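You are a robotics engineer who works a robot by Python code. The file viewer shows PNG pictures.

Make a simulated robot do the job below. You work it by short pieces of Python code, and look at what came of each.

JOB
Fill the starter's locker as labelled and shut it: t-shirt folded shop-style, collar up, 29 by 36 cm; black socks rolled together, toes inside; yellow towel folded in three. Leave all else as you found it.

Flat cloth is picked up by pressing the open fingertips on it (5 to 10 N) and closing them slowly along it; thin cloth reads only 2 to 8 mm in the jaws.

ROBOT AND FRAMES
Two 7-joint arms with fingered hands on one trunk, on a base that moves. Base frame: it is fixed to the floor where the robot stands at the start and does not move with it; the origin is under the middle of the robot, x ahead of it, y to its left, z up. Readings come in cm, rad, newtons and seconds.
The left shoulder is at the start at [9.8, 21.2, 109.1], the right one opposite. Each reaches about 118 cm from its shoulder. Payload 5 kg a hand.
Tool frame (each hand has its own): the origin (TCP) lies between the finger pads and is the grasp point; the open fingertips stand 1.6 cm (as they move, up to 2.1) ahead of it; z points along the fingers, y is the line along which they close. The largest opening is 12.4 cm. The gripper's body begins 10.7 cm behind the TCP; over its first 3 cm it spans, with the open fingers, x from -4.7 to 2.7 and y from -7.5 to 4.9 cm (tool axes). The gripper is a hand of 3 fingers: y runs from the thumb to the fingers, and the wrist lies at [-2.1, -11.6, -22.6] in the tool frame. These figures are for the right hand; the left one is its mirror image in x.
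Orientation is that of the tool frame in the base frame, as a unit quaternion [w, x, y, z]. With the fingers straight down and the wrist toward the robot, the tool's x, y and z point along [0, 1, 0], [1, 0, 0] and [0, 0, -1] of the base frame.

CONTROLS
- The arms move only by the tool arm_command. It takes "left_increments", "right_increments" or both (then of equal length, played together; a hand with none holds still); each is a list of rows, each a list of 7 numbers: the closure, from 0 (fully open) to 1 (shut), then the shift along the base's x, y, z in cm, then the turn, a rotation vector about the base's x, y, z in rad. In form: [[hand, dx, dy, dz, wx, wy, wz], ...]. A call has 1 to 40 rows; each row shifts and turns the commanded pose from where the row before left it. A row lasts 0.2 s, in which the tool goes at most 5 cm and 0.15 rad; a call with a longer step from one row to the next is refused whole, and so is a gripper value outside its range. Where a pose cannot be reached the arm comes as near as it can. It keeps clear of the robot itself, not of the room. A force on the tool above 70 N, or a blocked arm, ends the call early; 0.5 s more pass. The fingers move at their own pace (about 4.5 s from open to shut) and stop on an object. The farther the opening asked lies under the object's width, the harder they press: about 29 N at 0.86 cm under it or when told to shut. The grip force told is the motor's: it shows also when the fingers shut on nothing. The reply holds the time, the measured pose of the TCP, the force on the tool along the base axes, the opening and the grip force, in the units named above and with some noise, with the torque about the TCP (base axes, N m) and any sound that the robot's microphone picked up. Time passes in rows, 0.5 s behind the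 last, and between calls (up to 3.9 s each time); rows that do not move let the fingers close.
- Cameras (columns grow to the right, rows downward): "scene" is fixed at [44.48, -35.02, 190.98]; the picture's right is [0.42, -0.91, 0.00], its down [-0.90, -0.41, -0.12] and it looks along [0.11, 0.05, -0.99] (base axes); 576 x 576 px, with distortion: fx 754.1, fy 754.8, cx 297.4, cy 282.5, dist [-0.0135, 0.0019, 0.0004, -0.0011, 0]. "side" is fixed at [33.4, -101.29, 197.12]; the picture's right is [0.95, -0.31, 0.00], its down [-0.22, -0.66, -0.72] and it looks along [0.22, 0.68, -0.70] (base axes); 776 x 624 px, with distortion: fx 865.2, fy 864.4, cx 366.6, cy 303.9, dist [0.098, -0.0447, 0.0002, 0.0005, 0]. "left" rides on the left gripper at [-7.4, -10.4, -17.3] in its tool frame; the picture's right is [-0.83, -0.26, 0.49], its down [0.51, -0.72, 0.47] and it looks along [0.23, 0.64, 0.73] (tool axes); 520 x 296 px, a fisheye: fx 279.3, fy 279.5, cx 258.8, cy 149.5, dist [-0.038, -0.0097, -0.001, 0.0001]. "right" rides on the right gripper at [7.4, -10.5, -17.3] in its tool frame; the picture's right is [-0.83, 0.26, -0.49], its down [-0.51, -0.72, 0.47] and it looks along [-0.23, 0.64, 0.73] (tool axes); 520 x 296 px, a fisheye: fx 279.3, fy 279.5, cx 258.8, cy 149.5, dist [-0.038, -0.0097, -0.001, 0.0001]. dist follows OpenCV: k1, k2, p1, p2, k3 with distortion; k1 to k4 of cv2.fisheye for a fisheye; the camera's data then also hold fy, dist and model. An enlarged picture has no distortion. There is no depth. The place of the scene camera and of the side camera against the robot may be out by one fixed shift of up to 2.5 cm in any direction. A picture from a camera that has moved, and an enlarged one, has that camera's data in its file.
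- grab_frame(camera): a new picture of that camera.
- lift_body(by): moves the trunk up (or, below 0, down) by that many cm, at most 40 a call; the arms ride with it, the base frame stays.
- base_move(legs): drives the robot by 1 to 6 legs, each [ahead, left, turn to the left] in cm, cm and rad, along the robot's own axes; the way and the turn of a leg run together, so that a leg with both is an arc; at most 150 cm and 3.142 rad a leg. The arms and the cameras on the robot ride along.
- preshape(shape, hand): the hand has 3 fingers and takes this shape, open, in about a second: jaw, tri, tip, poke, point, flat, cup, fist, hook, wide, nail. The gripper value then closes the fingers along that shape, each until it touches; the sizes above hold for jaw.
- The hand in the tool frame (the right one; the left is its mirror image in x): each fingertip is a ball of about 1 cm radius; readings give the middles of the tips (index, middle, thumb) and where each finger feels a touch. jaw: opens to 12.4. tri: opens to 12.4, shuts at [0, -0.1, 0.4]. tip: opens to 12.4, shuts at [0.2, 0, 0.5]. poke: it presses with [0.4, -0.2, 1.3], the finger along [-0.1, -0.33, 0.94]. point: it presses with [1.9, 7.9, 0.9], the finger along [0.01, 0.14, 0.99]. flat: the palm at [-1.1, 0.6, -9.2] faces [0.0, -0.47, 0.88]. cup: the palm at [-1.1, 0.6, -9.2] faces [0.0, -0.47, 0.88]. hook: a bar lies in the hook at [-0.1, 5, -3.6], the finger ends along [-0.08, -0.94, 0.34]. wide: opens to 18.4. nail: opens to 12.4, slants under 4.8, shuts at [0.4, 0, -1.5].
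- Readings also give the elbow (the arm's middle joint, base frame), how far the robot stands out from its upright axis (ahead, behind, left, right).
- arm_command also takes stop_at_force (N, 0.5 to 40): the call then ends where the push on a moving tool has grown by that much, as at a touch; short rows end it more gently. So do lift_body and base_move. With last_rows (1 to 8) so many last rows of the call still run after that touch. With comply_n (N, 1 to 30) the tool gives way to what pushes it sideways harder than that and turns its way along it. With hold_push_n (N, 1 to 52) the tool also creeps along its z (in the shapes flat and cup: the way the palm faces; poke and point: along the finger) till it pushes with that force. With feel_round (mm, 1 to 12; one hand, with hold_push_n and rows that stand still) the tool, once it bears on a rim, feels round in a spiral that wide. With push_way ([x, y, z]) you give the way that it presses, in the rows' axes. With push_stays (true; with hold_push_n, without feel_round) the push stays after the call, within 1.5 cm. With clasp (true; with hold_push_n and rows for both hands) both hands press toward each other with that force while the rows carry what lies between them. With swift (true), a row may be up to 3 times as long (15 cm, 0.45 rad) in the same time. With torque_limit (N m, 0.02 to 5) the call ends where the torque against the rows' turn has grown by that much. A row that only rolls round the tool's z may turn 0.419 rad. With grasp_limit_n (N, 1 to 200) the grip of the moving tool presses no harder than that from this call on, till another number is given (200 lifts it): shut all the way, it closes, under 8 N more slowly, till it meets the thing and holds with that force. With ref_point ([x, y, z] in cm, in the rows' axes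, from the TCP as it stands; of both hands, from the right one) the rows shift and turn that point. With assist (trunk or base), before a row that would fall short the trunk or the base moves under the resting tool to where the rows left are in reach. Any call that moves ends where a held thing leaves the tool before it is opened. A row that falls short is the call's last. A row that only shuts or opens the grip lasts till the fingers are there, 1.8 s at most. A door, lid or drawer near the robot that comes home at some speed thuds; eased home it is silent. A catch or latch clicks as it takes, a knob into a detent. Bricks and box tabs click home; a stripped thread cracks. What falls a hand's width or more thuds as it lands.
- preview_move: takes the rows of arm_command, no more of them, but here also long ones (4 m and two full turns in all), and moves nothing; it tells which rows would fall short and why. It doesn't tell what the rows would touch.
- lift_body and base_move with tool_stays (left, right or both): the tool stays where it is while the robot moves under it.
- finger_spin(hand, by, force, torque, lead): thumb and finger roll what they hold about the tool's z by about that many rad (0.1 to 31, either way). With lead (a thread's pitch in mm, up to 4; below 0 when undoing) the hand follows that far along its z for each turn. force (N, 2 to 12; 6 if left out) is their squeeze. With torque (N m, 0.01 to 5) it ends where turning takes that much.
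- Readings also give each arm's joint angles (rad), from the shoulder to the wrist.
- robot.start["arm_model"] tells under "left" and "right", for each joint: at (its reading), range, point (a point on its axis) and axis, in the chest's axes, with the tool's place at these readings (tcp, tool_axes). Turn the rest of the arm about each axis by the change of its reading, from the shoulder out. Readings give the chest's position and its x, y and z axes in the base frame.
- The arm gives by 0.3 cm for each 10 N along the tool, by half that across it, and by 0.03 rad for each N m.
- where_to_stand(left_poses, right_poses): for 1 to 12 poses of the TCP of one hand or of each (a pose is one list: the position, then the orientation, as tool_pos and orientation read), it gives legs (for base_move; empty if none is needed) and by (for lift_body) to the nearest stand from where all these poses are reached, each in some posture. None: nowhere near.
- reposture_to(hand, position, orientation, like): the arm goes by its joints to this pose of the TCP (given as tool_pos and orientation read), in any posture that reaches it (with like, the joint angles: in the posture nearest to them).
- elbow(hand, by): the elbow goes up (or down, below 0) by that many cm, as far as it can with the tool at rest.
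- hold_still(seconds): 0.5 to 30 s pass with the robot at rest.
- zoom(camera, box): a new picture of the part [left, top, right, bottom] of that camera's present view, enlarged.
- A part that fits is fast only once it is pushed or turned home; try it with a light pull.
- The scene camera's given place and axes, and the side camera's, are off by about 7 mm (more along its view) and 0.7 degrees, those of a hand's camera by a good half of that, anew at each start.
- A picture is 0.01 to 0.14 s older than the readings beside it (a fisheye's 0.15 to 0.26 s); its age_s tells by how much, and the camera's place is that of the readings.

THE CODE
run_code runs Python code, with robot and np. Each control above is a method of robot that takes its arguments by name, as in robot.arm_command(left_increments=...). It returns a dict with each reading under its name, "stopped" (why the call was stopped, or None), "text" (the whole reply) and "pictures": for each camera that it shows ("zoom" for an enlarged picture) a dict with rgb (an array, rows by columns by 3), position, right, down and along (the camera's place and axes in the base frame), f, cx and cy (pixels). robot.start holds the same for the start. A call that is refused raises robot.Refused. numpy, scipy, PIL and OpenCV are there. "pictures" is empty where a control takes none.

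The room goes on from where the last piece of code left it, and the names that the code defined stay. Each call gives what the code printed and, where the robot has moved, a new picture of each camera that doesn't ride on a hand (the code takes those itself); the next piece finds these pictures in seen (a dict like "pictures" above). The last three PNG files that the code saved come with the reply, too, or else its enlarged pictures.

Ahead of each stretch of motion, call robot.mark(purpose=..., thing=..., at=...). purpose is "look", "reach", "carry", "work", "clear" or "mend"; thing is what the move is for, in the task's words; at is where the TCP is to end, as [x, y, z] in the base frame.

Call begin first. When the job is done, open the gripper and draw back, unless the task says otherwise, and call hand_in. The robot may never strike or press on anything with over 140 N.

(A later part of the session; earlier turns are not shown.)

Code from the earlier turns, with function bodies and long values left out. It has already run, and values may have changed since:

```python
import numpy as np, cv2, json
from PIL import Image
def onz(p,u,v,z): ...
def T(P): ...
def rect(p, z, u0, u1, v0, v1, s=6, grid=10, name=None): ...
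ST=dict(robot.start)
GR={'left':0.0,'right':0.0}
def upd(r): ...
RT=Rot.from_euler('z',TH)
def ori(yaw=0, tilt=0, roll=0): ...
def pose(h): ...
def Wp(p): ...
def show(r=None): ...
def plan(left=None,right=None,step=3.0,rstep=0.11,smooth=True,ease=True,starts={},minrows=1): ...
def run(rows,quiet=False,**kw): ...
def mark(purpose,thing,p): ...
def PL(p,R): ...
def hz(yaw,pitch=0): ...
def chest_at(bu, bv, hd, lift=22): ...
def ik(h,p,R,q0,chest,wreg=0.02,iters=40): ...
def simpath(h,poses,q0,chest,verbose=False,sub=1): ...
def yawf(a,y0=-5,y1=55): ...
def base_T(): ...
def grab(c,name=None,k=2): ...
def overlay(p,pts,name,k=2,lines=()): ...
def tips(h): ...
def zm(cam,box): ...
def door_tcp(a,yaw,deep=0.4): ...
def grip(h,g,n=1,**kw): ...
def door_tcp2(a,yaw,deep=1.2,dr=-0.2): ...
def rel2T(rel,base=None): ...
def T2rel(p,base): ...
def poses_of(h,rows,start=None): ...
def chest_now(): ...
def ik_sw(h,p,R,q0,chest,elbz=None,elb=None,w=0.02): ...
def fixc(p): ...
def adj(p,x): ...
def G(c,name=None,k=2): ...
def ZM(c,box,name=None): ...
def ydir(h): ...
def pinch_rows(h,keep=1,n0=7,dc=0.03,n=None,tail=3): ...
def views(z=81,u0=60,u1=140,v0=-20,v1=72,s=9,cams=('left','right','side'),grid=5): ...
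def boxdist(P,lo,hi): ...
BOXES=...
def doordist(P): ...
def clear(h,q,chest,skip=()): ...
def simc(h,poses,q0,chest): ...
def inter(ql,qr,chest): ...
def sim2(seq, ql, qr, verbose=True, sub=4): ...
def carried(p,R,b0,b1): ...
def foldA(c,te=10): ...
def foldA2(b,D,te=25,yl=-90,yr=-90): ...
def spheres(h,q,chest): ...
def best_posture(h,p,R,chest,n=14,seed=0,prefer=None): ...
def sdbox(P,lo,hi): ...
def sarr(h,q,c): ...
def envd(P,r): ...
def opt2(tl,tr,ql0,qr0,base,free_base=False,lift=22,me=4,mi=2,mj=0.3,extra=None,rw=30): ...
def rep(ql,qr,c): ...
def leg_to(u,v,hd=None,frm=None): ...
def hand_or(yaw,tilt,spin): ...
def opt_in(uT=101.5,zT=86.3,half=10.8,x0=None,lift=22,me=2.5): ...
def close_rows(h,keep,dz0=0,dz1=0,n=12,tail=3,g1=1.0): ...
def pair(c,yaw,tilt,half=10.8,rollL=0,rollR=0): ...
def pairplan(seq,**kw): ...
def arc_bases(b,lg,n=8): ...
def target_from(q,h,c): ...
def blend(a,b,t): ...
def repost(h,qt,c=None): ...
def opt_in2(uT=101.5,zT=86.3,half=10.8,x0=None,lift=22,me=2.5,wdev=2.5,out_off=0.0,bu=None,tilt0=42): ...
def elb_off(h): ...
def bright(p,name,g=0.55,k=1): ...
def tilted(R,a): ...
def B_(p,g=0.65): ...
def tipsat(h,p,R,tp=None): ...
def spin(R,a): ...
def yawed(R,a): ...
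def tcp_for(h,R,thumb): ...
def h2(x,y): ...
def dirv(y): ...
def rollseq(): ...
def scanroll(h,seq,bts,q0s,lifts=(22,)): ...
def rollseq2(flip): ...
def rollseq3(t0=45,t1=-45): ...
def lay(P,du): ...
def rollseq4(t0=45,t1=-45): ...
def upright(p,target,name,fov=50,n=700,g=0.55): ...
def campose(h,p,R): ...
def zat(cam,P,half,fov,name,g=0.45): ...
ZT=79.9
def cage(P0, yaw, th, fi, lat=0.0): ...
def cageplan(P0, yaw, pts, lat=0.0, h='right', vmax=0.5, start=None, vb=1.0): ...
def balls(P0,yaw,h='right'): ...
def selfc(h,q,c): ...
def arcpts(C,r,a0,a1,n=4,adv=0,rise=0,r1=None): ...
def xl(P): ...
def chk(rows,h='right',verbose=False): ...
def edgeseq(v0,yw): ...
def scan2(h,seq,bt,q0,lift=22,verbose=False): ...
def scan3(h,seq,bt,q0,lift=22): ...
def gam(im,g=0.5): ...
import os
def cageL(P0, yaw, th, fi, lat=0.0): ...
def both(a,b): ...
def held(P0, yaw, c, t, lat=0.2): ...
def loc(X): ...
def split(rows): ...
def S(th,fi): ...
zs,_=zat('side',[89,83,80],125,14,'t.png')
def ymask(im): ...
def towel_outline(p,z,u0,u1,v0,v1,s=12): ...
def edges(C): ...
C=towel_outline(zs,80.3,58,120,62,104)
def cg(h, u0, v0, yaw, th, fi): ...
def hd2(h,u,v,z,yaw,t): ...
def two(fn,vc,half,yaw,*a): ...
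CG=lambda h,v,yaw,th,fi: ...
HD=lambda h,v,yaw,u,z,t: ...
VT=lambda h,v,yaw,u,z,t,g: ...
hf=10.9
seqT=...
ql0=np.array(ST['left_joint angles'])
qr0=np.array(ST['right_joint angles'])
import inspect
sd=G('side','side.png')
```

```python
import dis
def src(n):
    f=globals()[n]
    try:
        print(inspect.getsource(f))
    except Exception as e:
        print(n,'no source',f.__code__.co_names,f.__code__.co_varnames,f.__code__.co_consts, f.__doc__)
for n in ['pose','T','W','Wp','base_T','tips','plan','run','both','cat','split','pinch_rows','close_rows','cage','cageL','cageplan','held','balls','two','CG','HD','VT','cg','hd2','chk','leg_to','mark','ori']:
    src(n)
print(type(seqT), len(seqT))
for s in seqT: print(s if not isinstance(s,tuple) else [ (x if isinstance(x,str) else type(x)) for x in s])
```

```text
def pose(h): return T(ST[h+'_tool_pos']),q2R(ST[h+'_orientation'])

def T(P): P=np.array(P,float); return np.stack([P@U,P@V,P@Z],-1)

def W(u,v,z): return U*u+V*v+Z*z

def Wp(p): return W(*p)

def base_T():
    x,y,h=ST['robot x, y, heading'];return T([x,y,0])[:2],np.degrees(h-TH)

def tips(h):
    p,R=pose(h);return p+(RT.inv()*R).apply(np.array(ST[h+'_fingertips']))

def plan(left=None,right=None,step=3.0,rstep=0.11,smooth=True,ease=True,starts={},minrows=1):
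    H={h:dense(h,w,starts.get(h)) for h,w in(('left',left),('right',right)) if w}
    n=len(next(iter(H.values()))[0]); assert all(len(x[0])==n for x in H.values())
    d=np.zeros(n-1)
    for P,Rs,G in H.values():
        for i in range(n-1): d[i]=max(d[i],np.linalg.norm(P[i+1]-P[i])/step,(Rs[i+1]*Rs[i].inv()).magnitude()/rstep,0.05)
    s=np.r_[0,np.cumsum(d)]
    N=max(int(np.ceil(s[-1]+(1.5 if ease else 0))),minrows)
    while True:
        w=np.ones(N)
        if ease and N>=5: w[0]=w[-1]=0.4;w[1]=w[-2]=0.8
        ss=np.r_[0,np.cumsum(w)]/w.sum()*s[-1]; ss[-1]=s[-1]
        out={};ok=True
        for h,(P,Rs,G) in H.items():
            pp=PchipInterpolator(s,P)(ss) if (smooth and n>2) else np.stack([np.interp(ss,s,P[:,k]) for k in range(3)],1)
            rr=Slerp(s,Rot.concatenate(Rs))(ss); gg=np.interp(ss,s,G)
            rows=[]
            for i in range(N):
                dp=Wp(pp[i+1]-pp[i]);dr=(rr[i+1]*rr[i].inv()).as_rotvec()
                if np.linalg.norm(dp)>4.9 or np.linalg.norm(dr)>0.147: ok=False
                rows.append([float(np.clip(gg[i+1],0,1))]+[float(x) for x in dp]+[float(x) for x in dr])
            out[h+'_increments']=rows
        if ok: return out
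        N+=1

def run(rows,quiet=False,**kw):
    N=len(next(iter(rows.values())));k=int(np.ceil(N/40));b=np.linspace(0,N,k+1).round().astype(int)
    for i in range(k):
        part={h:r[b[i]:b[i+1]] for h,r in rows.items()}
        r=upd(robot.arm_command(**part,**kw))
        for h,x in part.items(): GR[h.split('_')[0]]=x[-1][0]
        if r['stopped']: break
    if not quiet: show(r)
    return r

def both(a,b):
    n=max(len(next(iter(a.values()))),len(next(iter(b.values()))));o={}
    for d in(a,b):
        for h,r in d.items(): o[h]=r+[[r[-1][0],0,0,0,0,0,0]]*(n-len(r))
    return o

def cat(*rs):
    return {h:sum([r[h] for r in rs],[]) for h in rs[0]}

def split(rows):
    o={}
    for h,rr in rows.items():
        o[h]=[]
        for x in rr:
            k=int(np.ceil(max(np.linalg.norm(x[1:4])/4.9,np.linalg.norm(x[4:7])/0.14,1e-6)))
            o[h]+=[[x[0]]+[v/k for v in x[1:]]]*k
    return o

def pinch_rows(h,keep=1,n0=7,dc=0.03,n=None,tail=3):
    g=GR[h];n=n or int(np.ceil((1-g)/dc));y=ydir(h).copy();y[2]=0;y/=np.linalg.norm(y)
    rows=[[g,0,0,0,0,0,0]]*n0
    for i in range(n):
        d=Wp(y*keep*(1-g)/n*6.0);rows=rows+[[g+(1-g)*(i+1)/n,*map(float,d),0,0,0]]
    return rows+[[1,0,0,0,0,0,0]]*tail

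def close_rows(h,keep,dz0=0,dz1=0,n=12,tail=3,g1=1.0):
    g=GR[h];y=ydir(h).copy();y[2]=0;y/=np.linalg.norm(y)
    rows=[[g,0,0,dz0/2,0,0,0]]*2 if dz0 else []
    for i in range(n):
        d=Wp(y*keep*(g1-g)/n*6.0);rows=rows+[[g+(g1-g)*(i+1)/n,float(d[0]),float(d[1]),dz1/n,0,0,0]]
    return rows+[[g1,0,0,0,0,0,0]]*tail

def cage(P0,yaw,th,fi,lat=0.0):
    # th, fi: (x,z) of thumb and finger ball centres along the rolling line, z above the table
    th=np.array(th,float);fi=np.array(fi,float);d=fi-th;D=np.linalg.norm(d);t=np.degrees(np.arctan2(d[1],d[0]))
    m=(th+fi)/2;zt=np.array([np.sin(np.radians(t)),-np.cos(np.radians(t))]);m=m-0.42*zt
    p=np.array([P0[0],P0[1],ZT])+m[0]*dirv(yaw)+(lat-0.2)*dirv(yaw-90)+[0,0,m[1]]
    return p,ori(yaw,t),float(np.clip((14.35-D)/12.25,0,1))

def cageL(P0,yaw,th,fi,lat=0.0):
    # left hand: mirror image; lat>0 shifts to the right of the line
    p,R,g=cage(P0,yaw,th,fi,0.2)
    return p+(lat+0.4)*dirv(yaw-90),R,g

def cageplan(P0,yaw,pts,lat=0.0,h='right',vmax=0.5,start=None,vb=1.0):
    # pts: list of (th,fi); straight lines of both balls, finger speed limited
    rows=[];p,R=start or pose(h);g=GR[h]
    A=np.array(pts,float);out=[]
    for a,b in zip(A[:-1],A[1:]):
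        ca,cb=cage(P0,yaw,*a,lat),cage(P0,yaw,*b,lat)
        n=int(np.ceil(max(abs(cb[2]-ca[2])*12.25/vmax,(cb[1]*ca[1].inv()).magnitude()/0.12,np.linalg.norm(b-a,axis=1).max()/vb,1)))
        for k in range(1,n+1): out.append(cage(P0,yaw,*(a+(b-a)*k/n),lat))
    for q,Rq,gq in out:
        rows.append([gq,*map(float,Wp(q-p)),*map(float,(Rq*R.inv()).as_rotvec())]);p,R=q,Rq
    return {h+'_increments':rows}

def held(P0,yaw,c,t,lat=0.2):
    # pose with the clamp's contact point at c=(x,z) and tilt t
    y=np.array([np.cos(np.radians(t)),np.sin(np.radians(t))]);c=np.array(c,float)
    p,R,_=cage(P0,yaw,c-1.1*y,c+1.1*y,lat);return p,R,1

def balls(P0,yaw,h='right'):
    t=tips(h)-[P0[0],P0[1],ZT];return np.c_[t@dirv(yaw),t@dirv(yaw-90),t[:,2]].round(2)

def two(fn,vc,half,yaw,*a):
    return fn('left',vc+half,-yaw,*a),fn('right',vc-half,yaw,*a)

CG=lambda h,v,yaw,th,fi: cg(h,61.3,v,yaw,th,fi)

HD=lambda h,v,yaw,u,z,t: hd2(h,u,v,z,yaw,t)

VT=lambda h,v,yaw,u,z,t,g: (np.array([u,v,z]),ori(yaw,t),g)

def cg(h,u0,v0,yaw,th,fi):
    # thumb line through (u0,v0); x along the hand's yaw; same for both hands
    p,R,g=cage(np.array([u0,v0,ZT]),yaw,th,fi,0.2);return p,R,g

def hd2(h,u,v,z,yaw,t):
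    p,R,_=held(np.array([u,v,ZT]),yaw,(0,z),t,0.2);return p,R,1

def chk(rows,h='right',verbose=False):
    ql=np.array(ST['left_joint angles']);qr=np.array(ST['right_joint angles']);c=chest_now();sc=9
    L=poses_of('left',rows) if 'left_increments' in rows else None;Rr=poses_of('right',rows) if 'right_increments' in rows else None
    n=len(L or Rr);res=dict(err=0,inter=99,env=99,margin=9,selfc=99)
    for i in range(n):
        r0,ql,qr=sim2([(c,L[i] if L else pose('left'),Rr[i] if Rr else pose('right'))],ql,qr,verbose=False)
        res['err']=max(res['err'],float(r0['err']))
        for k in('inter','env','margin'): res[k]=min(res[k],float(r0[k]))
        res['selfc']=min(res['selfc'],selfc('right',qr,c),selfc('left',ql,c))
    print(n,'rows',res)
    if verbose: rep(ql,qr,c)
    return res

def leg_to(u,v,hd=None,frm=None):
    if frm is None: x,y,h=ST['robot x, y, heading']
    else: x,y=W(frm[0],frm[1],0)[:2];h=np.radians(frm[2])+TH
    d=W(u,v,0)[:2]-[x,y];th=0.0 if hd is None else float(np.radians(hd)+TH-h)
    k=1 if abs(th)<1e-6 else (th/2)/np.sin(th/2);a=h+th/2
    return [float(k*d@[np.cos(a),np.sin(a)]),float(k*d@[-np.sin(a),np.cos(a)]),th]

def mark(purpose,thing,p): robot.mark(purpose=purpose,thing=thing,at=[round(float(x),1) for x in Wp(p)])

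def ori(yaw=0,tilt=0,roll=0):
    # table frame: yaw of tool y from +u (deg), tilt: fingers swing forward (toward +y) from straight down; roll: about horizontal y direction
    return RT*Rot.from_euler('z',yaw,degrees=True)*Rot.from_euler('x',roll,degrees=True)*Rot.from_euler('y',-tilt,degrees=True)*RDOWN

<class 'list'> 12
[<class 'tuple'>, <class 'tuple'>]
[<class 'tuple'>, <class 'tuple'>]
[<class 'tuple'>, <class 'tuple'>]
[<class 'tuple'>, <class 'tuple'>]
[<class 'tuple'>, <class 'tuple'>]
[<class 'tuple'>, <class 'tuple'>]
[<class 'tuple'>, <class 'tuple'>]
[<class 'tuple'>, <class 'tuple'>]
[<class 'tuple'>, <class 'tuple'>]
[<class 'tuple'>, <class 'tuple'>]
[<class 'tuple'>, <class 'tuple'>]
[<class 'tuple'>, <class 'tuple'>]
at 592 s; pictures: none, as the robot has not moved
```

```python
def eul(R):
    y=(RT.inv()*R).apply([0,1,0]); z=(RT.inv()*R).apply([0,0,1])
    yaw=np.degrees(np.arctan2(y[1],y[0])); t=np.degrees(np.arcsin(y[2]))
    return round(yaw,1),round(t,1)
for i,(L,Rr) in enumerate(seqT):
    print(i,'L',np.round(L[0],1),eul(L[1]),round(L[2],2),' R',np.round(Rr[0],1),eul(Rr[1]),round(Rr[2],2))
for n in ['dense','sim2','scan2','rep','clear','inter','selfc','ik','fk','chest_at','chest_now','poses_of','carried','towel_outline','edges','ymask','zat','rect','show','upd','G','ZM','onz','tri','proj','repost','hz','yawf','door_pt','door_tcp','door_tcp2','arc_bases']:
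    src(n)
print(GR)
```

```text
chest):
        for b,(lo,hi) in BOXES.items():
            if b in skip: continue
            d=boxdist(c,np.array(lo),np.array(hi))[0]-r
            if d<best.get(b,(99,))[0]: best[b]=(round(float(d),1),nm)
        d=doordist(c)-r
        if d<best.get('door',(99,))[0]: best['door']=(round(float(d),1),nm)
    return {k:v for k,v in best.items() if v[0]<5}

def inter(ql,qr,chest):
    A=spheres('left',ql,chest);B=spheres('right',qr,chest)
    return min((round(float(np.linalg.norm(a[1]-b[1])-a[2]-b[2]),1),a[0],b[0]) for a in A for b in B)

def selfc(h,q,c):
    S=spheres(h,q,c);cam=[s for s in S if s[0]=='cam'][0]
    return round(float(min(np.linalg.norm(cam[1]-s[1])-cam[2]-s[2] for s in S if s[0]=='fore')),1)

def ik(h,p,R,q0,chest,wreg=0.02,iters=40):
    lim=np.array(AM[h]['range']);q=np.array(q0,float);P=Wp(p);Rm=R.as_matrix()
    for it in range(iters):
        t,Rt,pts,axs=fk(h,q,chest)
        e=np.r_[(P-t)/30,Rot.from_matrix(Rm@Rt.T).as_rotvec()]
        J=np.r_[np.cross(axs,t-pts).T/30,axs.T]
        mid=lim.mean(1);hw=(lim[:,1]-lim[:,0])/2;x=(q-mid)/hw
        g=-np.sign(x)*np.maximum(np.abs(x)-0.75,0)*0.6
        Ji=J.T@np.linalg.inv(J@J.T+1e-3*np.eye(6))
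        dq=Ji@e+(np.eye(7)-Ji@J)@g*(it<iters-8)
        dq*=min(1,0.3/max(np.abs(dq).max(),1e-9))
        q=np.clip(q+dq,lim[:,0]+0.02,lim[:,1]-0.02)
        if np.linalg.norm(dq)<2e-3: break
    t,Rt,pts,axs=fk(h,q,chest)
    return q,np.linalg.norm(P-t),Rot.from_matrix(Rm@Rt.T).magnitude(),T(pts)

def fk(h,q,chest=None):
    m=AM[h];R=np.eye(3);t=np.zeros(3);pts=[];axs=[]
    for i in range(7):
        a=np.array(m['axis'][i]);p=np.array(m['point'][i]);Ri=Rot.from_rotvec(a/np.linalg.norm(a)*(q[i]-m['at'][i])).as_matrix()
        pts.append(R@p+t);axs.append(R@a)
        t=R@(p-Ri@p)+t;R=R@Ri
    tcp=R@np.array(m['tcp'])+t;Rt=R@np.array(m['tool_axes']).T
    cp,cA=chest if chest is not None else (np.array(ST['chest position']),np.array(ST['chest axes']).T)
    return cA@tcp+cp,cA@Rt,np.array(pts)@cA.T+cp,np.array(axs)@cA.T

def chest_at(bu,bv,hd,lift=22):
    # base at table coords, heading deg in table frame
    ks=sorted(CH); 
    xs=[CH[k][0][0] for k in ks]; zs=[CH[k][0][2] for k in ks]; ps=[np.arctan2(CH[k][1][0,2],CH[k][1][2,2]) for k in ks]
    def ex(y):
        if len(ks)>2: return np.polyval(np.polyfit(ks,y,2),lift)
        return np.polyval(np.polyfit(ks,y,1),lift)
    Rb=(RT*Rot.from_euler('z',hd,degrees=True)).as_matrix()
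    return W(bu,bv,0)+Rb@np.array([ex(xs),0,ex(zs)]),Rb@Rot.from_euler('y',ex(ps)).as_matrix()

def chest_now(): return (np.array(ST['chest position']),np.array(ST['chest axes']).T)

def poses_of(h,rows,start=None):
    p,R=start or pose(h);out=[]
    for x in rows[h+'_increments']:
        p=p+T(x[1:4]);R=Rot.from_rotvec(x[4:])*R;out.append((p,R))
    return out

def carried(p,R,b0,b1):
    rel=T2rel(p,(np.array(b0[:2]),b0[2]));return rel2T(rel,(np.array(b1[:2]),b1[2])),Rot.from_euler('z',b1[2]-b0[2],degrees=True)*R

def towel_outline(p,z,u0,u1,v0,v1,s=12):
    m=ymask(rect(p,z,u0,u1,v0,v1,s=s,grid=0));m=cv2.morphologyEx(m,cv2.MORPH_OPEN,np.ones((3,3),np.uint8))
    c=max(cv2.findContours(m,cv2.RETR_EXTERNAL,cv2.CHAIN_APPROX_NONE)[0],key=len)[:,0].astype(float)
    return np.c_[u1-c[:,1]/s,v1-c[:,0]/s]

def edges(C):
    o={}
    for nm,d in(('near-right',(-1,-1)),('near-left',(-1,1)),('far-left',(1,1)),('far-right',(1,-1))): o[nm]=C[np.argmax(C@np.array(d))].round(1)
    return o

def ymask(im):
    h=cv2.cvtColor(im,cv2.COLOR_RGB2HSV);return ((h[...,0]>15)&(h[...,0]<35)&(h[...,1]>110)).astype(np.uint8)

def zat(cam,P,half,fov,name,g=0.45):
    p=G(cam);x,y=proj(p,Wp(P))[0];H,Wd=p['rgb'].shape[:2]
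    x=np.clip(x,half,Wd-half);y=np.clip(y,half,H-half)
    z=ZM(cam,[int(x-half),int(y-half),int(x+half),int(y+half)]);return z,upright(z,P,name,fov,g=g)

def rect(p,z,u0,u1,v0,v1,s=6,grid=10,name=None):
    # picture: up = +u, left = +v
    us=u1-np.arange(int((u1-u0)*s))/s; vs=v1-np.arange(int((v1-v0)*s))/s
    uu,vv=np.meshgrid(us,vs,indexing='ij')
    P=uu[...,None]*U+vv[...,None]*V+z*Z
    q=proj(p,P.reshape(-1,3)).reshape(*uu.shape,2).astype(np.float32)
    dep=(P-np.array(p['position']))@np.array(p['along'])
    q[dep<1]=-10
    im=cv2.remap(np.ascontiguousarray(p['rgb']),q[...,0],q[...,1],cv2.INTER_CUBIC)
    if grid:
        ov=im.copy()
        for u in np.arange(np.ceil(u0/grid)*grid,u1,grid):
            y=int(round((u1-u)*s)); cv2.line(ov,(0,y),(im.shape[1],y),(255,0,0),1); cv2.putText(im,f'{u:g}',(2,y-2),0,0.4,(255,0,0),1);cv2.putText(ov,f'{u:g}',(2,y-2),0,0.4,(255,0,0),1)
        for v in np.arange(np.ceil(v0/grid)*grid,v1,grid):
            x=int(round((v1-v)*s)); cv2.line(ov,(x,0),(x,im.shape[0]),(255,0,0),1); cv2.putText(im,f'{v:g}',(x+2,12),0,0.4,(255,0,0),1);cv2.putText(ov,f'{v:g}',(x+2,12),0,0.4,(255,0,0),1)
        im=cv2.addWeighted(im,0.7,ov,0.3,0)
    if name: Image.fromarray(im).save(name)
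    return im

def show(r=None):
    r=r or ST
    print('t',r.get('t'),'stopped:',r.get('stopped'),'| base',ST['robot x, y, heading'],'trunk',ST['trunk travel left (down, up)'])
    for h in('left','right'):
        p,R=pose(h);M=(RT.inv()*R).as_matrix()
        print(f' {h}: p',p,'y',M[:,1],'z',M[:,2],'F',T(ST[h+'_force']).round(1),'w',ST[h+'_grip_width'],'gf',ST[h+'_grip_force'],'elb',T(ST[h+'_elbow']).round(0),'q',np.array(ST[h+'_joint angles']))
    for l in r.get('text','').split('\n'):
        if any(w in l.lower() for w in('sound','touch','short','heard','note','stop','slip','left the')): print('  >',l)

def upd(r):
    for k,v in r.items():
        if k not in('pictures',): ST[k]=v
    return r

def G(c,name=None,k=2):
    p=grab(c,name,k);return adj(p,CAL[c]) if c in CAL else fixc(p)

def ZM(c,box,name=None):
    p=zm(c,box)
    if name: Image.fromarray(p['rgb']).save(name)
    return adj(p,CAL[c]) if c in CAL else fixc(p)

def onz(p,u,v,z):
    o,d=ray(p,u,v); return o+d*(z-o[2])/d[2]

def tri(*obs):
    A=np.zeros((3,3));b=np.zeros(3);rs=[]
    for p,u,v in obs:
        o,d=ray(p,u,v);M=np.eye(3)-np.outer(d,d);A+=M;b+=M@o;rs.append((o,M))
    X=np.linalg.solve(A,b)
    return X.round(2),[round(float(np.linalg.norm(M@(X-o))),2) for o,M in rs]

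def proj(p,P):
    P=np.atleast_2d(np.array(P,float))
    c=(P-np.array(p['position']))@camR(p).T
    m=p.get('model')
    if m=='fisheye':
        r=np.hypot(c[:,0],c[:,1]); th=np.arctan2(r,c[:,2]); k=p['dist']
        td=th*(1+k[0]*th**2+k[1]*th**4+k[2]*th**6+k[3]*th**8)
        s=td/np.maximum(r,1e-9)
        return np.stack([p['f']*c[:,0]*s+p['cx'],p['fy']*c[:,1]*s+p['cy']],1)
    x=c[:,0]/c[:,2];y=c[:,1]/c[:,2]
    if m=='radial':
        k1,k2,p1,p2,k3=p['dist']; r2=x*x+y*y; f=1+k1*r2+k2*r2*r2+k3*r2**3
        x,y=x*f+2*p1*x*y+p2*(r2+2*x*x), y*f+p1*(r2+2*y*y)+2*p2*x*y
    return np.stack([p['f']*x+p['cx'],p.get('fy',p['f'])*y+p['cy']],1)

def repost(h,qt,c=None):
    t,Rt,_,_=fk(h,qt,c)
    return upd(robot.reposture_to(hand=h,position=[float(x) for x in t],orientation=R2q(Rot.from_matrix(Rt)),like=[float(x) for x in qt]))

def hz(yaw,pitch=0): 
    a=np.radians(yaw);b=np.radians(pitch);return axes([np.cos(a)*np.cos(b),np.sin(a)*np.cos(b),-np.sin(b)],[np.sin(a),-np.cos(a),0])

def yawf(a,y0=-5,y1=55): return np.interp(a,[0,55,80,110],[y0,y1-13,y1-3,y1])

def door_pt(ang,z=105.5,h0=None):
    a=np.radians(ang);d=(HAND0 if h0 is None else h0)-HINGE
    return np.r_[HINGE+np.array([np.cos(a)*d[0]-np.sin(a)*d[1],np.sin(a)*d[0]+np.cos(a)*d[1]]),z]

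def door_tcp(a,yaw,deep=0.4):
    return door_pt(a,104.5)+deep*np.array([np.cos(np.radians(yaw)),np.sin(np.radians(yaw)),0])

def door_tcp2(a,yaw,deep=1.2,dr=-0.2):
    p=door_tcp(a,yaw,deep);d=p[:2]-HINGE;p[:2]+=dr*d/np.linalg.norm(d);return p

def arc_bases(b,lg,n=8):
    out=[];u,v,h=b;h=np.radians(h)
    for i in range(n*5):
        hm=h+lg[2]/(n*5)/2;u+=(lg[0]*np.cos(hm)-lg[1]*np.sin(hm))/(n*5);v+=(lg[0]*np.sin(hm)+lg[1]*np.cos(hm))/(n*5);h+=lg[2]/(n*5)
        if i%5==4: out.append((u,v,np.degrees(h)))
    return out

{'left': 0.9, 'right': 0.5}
at 592 s; pictures: none, as the robot has not moved
```

```python
for i,(L,Rr) in enumerate(seqT):
    print(i,'L',np.round(L[0],1),eul(L[1]),round(L[2],2),' R',np.round(Rr[0],1),eul(Rr[1]),round(Rr[2],2))
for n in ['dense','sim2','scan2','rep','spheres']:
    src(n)
print(BOXES)
show()
```

```text
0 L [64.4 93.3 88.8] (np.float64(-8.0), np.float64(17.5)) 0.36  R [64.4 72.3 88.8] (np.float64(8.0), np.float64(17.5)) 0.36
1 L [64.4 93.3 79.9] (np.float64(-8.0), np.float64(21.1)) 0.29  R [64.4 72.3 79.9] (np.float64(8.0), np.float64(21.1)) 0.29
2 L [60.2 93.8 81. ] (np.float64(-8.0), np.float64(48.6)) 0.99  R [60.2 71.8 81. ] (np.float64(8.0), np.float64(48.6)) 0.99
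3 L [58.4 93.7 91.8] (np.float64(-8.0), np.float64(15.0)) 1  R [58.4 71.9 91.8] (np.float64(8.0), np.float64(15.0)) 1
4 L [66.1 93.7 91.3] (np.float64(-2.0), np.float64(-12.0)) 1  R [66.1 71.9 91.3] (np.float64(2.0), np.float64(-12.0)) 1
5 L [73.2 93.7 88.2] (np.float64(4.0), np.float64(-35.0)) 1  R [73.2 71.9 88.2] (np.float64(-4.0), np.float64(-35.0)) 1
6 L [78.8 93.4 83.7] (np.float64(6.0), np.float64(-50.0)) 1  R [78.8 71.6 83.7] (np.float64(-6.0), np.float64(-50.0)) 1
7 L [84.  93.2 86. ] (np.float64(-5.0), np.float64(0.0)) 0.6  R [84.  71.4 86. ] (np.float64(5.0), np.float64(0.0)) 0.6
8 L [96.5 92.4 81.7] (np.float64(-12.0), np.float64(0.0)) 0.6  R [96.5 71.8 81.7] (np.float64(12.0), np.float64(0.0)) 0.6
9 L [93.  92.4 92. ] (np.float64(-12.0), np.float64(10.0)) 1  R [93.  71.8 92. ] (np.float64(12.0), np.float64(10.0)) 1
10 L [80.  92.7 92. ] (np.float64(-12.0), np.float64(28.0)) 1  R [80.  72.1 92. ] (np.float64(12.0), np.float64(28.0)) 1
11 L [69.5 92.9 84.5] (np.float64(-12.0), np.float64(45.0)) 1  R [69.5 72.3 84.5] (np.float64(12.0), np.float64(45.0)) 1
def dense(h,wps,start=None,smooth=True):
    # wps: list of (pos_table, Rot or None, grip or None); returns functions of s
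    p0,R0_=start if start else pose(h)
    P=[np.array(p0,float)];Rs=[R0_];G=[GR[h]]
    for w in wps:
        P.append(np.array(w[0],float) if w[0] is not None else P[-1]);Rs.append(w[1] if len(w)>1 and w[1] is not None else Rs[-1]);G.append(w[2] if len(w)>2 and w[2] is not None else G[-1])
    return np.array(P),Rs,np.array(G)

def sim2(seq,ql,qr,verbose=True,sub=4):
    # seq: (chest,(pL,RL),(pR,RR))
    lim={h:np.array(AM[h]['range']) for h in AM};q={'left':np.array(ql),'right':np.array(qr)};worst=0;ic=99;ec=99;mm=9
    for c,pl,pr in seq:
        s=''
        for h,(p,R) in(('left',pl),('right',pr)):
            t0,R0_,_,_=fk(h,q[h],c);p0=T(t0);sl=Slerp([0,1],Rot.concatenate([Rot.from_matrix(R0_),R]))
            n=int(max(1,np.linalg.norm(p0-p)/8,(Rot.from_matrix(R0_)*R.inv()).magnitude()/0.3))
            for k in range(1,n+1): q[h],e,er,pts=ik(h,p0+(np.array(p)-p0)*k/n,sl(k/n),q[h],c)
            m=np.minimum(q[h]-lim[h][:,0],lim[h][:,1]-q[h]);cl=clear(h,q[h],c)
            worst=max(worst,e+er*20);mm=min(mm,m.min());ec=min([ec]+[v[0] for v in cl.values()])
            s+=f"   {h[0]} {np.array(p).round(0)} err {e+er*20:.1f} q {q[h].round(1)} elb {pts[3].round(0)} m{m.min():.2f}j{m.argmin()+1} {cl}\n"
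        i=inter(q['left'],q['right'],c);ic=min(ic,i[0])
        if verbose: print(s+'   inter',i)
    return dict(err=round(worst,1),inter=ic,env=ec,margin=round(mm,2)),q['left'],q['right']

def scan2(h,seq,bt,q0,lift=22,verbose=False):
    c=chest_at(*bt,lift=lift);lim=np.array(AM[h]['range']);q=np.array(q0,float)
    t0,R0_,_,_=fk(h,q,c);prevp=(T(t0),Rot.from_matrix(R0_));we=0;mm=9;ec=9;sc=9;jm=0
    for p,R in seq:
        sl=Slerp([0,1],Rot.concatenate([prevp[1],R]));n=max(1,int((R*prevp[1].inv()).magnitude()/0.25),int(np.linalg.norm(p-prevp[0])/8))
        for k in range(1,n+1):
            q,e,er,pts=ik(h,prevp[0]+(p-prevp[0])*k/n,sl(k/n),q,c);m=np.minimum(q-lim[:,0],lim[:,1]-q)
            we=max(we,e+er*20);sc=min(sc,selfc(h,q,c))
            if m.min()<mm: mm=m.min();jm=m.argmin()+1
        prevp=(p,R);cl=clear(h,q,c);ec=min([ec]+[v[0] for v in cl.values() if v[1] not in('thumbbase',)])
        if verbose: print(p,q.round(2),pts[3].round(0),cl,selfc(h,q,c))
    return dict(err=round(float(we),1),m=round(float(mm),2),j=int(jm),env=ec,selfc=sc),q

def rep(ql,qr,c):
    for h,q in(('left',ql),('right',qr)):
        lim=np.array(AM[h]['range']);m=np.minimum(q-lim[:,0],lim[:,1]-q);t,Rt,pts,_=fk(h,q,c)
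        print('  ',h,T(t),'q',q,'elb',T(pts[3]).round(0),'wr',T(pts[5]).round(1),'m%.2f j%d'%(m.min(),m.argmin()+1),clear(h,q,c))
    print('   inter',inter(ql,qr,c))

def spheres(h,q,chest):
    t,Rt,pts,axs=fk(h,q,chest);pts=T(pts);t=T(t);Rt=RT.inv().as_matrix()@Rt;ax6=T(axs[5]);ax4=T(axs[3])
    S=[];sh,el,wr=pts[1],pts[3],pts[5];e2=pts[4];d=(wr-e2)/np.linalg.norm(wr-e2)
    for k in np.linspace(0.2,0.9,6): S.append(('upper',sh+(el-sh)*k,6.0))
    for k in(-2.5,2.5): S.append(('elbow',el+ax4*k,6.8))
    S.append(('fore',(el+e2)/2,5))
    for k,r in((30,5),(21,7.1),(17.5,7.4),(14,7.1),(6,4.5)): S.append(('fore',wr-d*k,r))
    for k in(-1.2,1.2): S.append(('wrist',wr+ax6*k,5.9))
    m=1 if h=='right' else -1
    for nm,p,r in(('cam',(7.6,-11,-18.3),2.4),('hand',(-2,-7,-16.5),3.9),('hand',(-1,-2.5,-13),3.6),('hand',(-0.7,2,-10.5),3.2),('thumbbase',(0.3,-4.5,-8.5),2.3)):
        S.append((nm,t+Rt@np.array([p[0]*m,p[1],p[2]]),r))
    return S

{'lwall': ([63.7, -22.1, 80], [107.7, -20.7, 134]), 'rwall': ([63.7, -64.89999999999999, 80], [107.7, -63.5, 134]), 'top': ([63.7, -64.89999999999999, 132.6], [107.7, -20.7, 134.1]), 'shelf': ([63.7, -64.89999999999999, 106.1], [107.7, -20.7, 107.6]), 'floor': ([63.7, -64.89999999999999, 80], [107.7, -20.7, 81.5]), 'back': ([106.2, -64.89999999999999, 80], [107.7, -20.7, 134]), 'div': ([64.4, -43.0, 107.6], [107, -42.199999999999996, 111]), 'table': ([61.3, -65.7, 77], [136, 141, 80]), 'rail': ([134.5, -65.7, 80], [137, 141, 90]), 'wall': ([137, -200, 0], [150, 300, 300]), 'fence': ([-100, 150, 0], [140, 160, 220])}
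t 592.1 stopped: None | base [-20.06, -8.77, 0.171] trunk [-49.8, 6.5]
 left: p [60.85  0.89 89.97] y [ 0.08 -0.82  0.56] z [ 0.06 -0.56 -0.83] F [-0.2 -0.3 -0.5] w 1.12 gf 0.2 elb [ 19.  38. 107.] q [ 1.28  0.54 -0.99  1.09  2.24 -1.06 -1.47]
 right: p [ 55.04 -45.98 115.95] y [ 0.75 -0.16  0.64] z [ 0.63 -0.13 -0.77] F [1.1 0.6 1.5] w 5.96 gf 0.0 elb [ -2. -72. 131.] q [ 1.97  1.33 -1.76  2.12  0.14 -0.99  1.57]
at 592 s; pictures: none, as the robot has not moved
```

```python
print(T(onz(sd,2,260,0)).round(0), T(onz(sd,170,228,0)).round(0))
b0=base_T(); B1=(1.0,82.6)
off=np.array([B1[0]-b0[0][0],B1[1]-b0[0][1],0])
pl=seqT[0][0][0]-off; pr=seqT[0][1][0]-off
print(pl,pr)
rows=plan(left=[(np.array([52,7,91.]),ori(-50,26),0.6),(pl,seqT[0][0][1],seqT[0][0][2])],
          right=[(np.array([47,-33,104.]),ori(-2,30),0.43),(pr,seqT[0][1][1],seqT[0][1][2])],step=3.5,rstep=0.12)
chk(rows,verbose=True)
pv=robot.preview_move(**rows); print(pv['text'][:600])
```

```text
[ 12. 149.   0.] [ 68. 139.   0.]
[42.11  5.51 88.8 ] [ 42.11 -15.42  88.8 ]
14 rows {'err': 0, 'inter': 5.5, 'env': 99, 'margin': 0.22, 'selfc': 1.5}
   left [42.11  5.51 88.8 ] q [ 0.79  0.76 -0.87  2.21  0.07 -1.23  0.99] elb [ 2. 47. 99.] wr [ 24.8  10.1 106.8] m0.31 j4 {}
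   right [ 42.11 -15.42  88.8 ] q [ 1.68  0.87 -1.92  2.2   0.1  -1.17  1.68] elb [ 16. -61. 122.] wr [ 24.8 -20.  106.8] m0.31 j4 {}
   inter (5.5, 'cam', 'cam')
every row is in reach
left fingertips at the last pose, as now bent (base frame): [[42.2, 12.0, 88.8], [42.1, 14.4, 88.8], [39.0, 12.7, 87.9]]
right fingertips at the last pose, as now bent (base frame): [[47.6, -5.8, 89.5], [48.4, -8.2, 89.6], [40.5, -9.2, 87.3]]
at 592 s; pictures: scene, side
```

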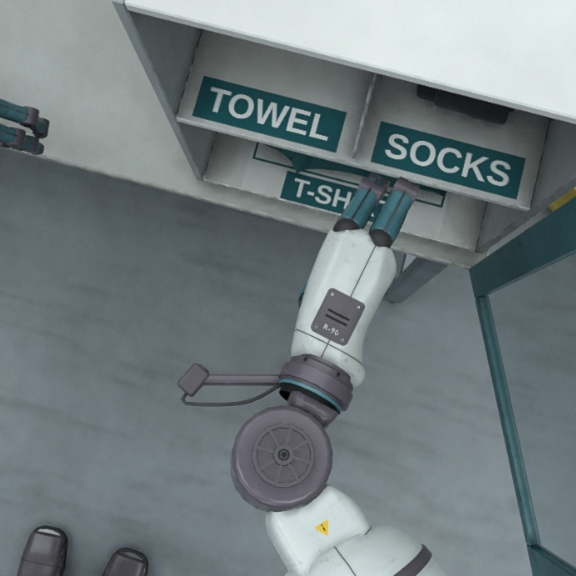

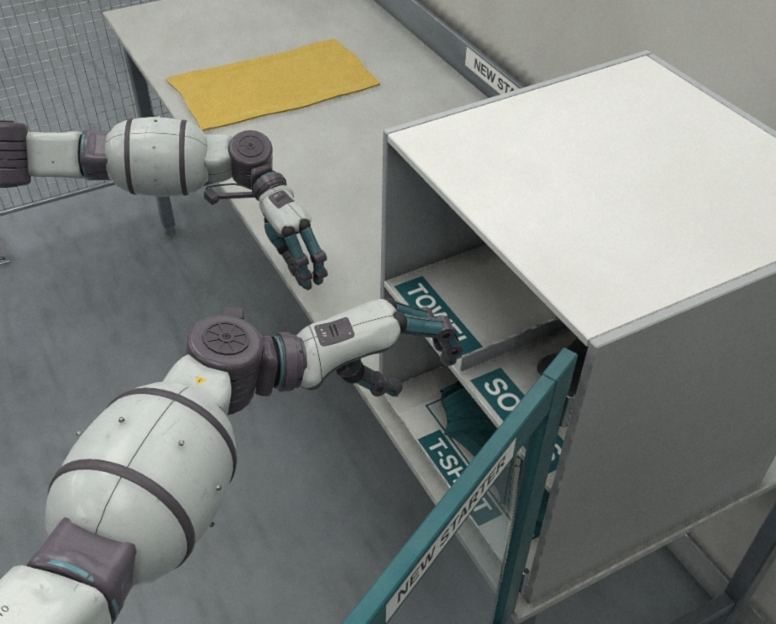

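```python
mark('reach','yellow towel',seqT[0][1][0])
r=run(rows)
ql=np.array(ST['left_joint angles']);qr=np.array(ST['right_joint angles'])
rep(ql,qr,chest_now())
b0=base_T()
for f in np.linspace(0,1,6):
    c=chest_at(b0[0][0]+(B1[0]-b0[0][0])*f,b0[0][1]+(B1[1]-b0[0][1])*f,0,22)
    print(round(f,1),clear('left',ql,c),clear('right',qr,c))
print([k for k in ST if 'stand' in k or 'out' in k], [ST[k] for k in ST if 'stand' in k or 'out' in k])
print(leg_to(*B1,0))
```

```text
t 595.4 stopped: None | base [-20.06, -8.77, 0.171] trunk [-49.8, 6.5]
 left: p [42.13  5.54 88.9 ] y [ 0.94 -0.13  0.3 ] z [ 0.3  -0.04 -0.95] F [-0.6 -0.4 -0.4] w 7.62 gf 0.0 elb [ 2. 47. 99.] q [ 0.79  0.77 -0.87  2.21  0.07 -1.22  1.  ]
 right: p [ 42.16 -15.4   88.8 ] y [0.94 0.14 0.3 ] z [ 0.3   0.04 -0.95] F [0.5 0.5 1. ] w 7.65 gf 0.1 elb [ 16. -61. 122.] q [ 1.69  0.87 -1.93  2.2   0.09 -1.16  1.69]
   left [42.11  5.49 88.91] q [ 0.79  0.77 -0.87  2.21  0.07 -1.22  1.  ] elb [ 2. 47. 99.] wr [ 24.7  10.2 106.9] m0.31 j4 {}
   right [ 42.18 -15.5   88.79] q [ 1.69  0.87 -1.93  2.2   0.09 -1.16  1.69] elb [ 16. -61. 122.] wr [ 24.8 -20.1 106.8] m0.31 j4 {}
   inter (5.7, 'cam', 'cam')
0.0 {} {}
0.2 {} {}
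0.4 {} {}
0.6 {} {}
0.8 {} {}
1.0 {} {}
['stands out', "right joints allow a turn about the tool's z of", "left joints allow a turn about the tool's z of", 'right hand out of reach, approached as far as the arm can', 'left hand out of reach, approached as far as the arm can'] [[71.0, 26.0, 62.0, 64.0], [1.571, -1.222], [4.887, -1.571], 'row 1', 'row 1']
[22.123101804891885, 87.79264377261657, 0.0035329251994329347]
at 595 s; pictures: scene, side
```

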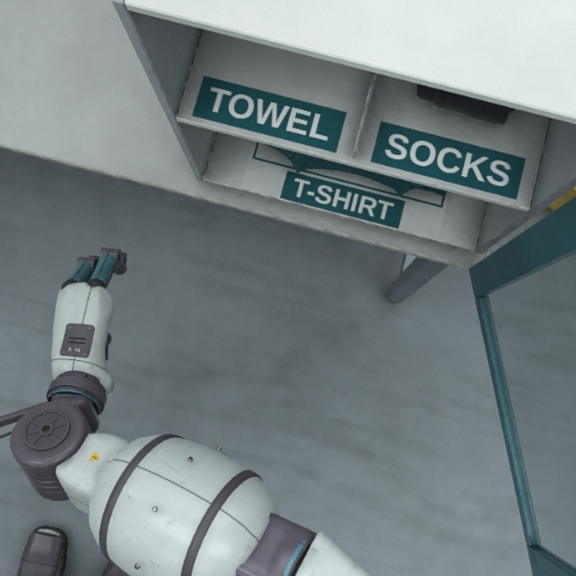

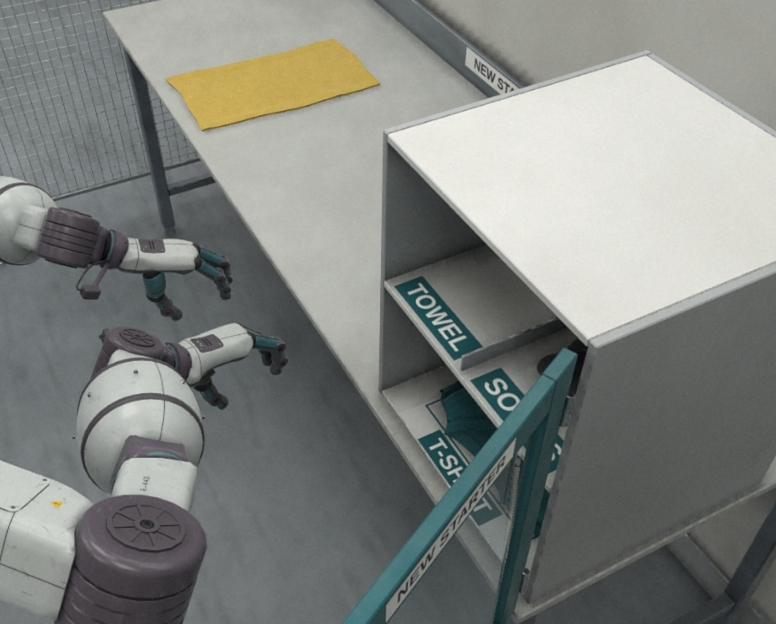

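```python
sd=G('side'); z=ZM('side',[0,0,300,300],'fence.png')
for zz in (0,5,10,15,20):
    print(zz,[T(onz(sd,x,y,zz)).round(0) for x,y in((2,212),(100,187),(190,165))])
```

```text
0 [array([ 18., 176.,   0.]), array([ 53., 174.,   0.]), array([ 87., 172.,   0.])]
5 [array([ 18., 169.,   5.]), array([ 52., 167.,   5.]), array([ 85., 165.,   5.])]
10 [array([ 18., 161.,  10.]), array([ 51., 160.,  10.]), array([ 84., 158.,  10.])]
15 [array([ 18., 154.,  15.]), array([ 50., 153.,  15.]), array([ 82., 151.,  15.])]
20 [array([ 18., 147.,  20.]), array([ 49., 146.,  20.]), array([ 80., 144.,  20.])]
at 595 s; pictures: fence.png
```

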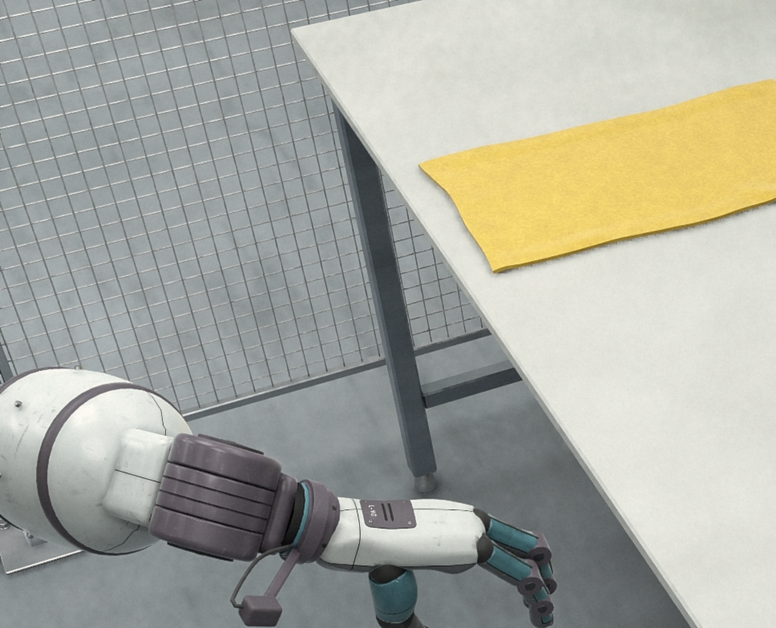

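```python
r=upd(robot.base_move(legs=[leg_to(*B1,0)])); show(r); print(base_T())
pL=G('left','L.png'); pR=G('right','R.png')
z,_=zat('side',np.array([85,82,80]),130,30,'sz.png')
```

```text
t 603.8 stopped: None | base [-13.03, 81.87, 0.169] trunk [-49.9, 6.4]
 left: p [64.83 93.33 88.83] y [ 0.94 -0.13  0.3 ] z [ 0.3  -0.04 -0.95] F [-0.6 -0.3 -0.3] w 8.08 gf 0.0 elb [ 25. 135.  99.] q [ 0.79  0.77 -0.88  2.21  0.07 -1.22  0.99]
 right: p [64.84 72.39 88.8 ] y [0.94 0.13 0.3 ] z [ 0.3   0.04 -0.95] F [0.5 0.5 0.8] w 7.65 gf 0.1 elb [ 39.  27. 123.] q [ 1.69  0.87 -1.93  2.2   0.09 -1.16  1.69]
(array([ 1.38, 82.89]), np.float64(-0.31701326228908655))
at 604 s; pictures: scene, side, L.png, R.png, sz.png
```

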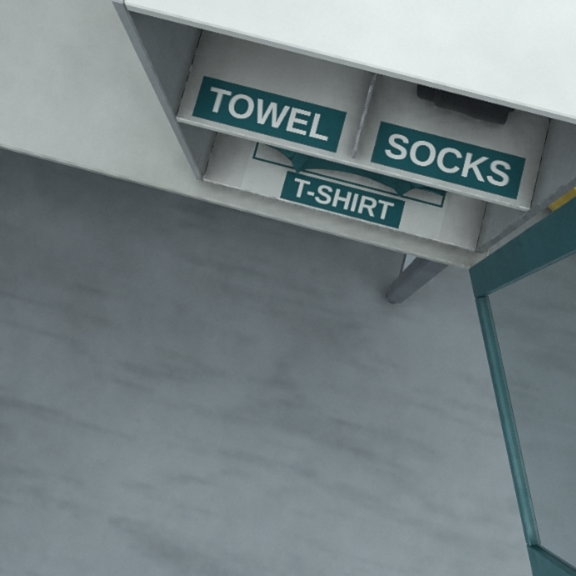

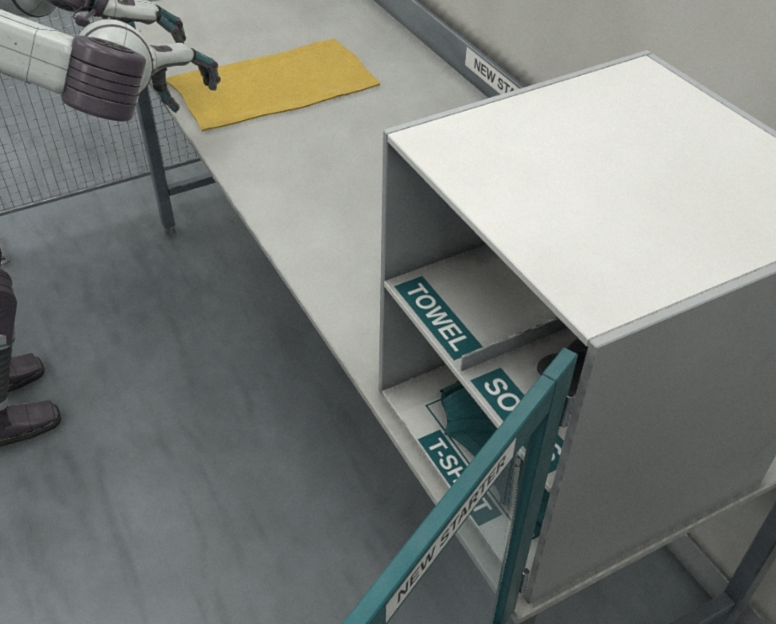

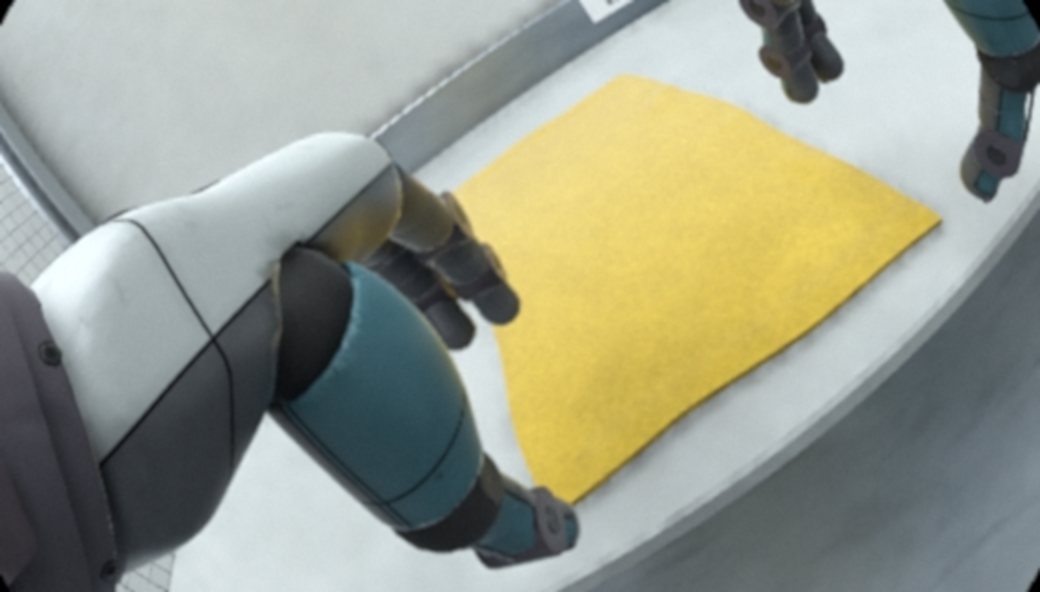

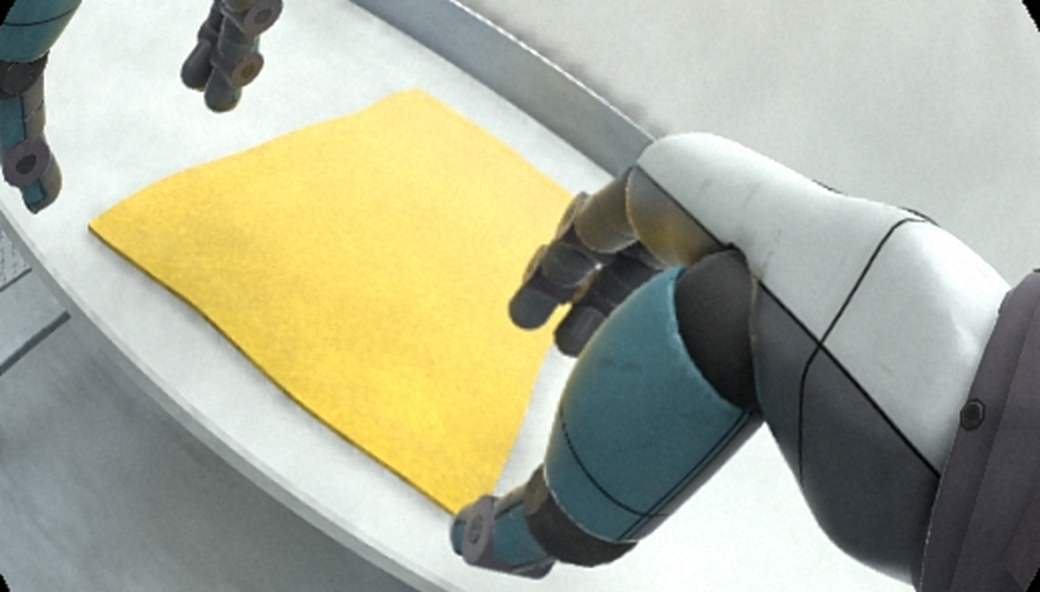

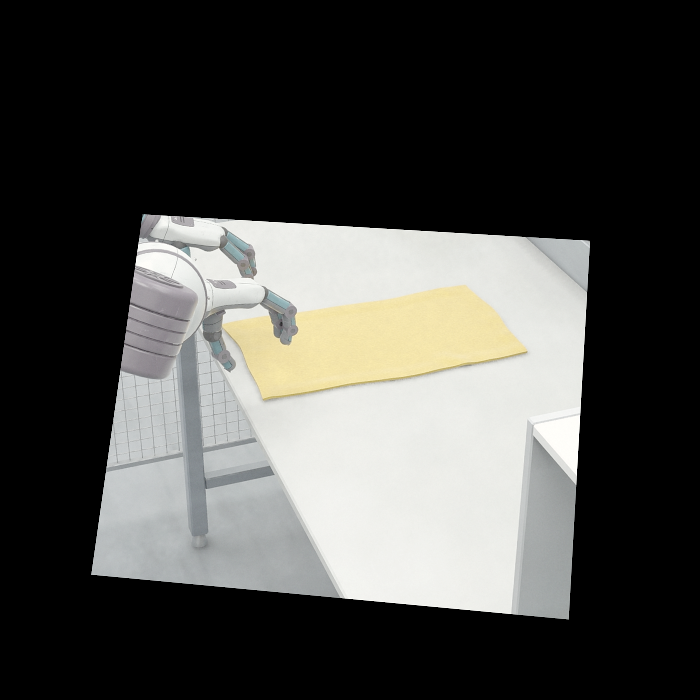

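```python
a=rect(pL,80.4,54,120,60,106,s=10,grid=5); b=rect(pR,80.4,54,120,60,106,s=10,grid=5); c=rect(z,80.4,54,120,60,106,s=10,grid=5)
Image.fromarray(np.hstack([a,b,c])).save('r.png')
for p in (pL,pR,z):
    C=towel_outline(p,80.4,54,120,60,106); print(edges(C))
    print('  near edge u at v',[(v,round(C[np.abs(C[:,1]-v)<0.3][:,0].min(),1)) for v in (71,73,78,83,88,93,95) if (np.abs(C[:,1]-v)<0.3).any()])
# table edge
print([T(onz(pL,x/2,y/2,80)).round(1) for x,y in((660,535),(850,375),(1000,232))])
print([T(onz(pR,x/2,y/2,80)).round(1) for x,y in((30,245),(200,410),(400,552))])
```

```text
{'near-right': array([64.9, 69.8]), 'near-left': array([65.2, 95. ]), 'far-left': array([96.4, 92.7]), 'far-right': array([100.5,  69.2])}
  near edge u at v [(71, np.float64(65.0)), (73, np.float64(65.2)), (78, np.float64(65.3)), (83, np.float64(65.7)), (88, np.float64(66.0)), (93, np.float64(65.3)), (95, np.float64(65.2))]
{'near-right': array([65.2, 71.2]), 'near-left': array([65.2, 96.2]), 'far-left': array([95.8, 93.4]), 'far-right': array([96.7, 72.8])}
  near edge u at v [(71, np.float64(65.2)), (73, np.float64(65.2)), (78, np.float64(65.4)), (83, np.float64(65.7)), (88, np.float64(66.0)), (93, np.float64(65.3)), (95, np.float64(65.1))]
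{'near-right': array([65.6, 70.7]), 'near-left': array([66., 98.]), 'far-left': array([114.2,  96.9]), 'far-right': array([113.9,  69.9])}
  near edge u at v [(71, np.float64(65.6)), (73, np.float64(65.8)), (78, np.float64(66.0)), (83, np.float64(66.2)), (88, np.float64(66.7)), (93, np.float64(66.2)), (95, np.float64(65.9))]
[array([61. , 91.9, 80. ]), array([61.9, 80.3, 80. ]), array([61.4, 67.6, 80. ])]
[array([61.5, 97.6, 80. ]), array([61.8, 83.8, 80. ]), array([61.8, 72.7, 80. ])]
at 604 s; pictures: r.png
```

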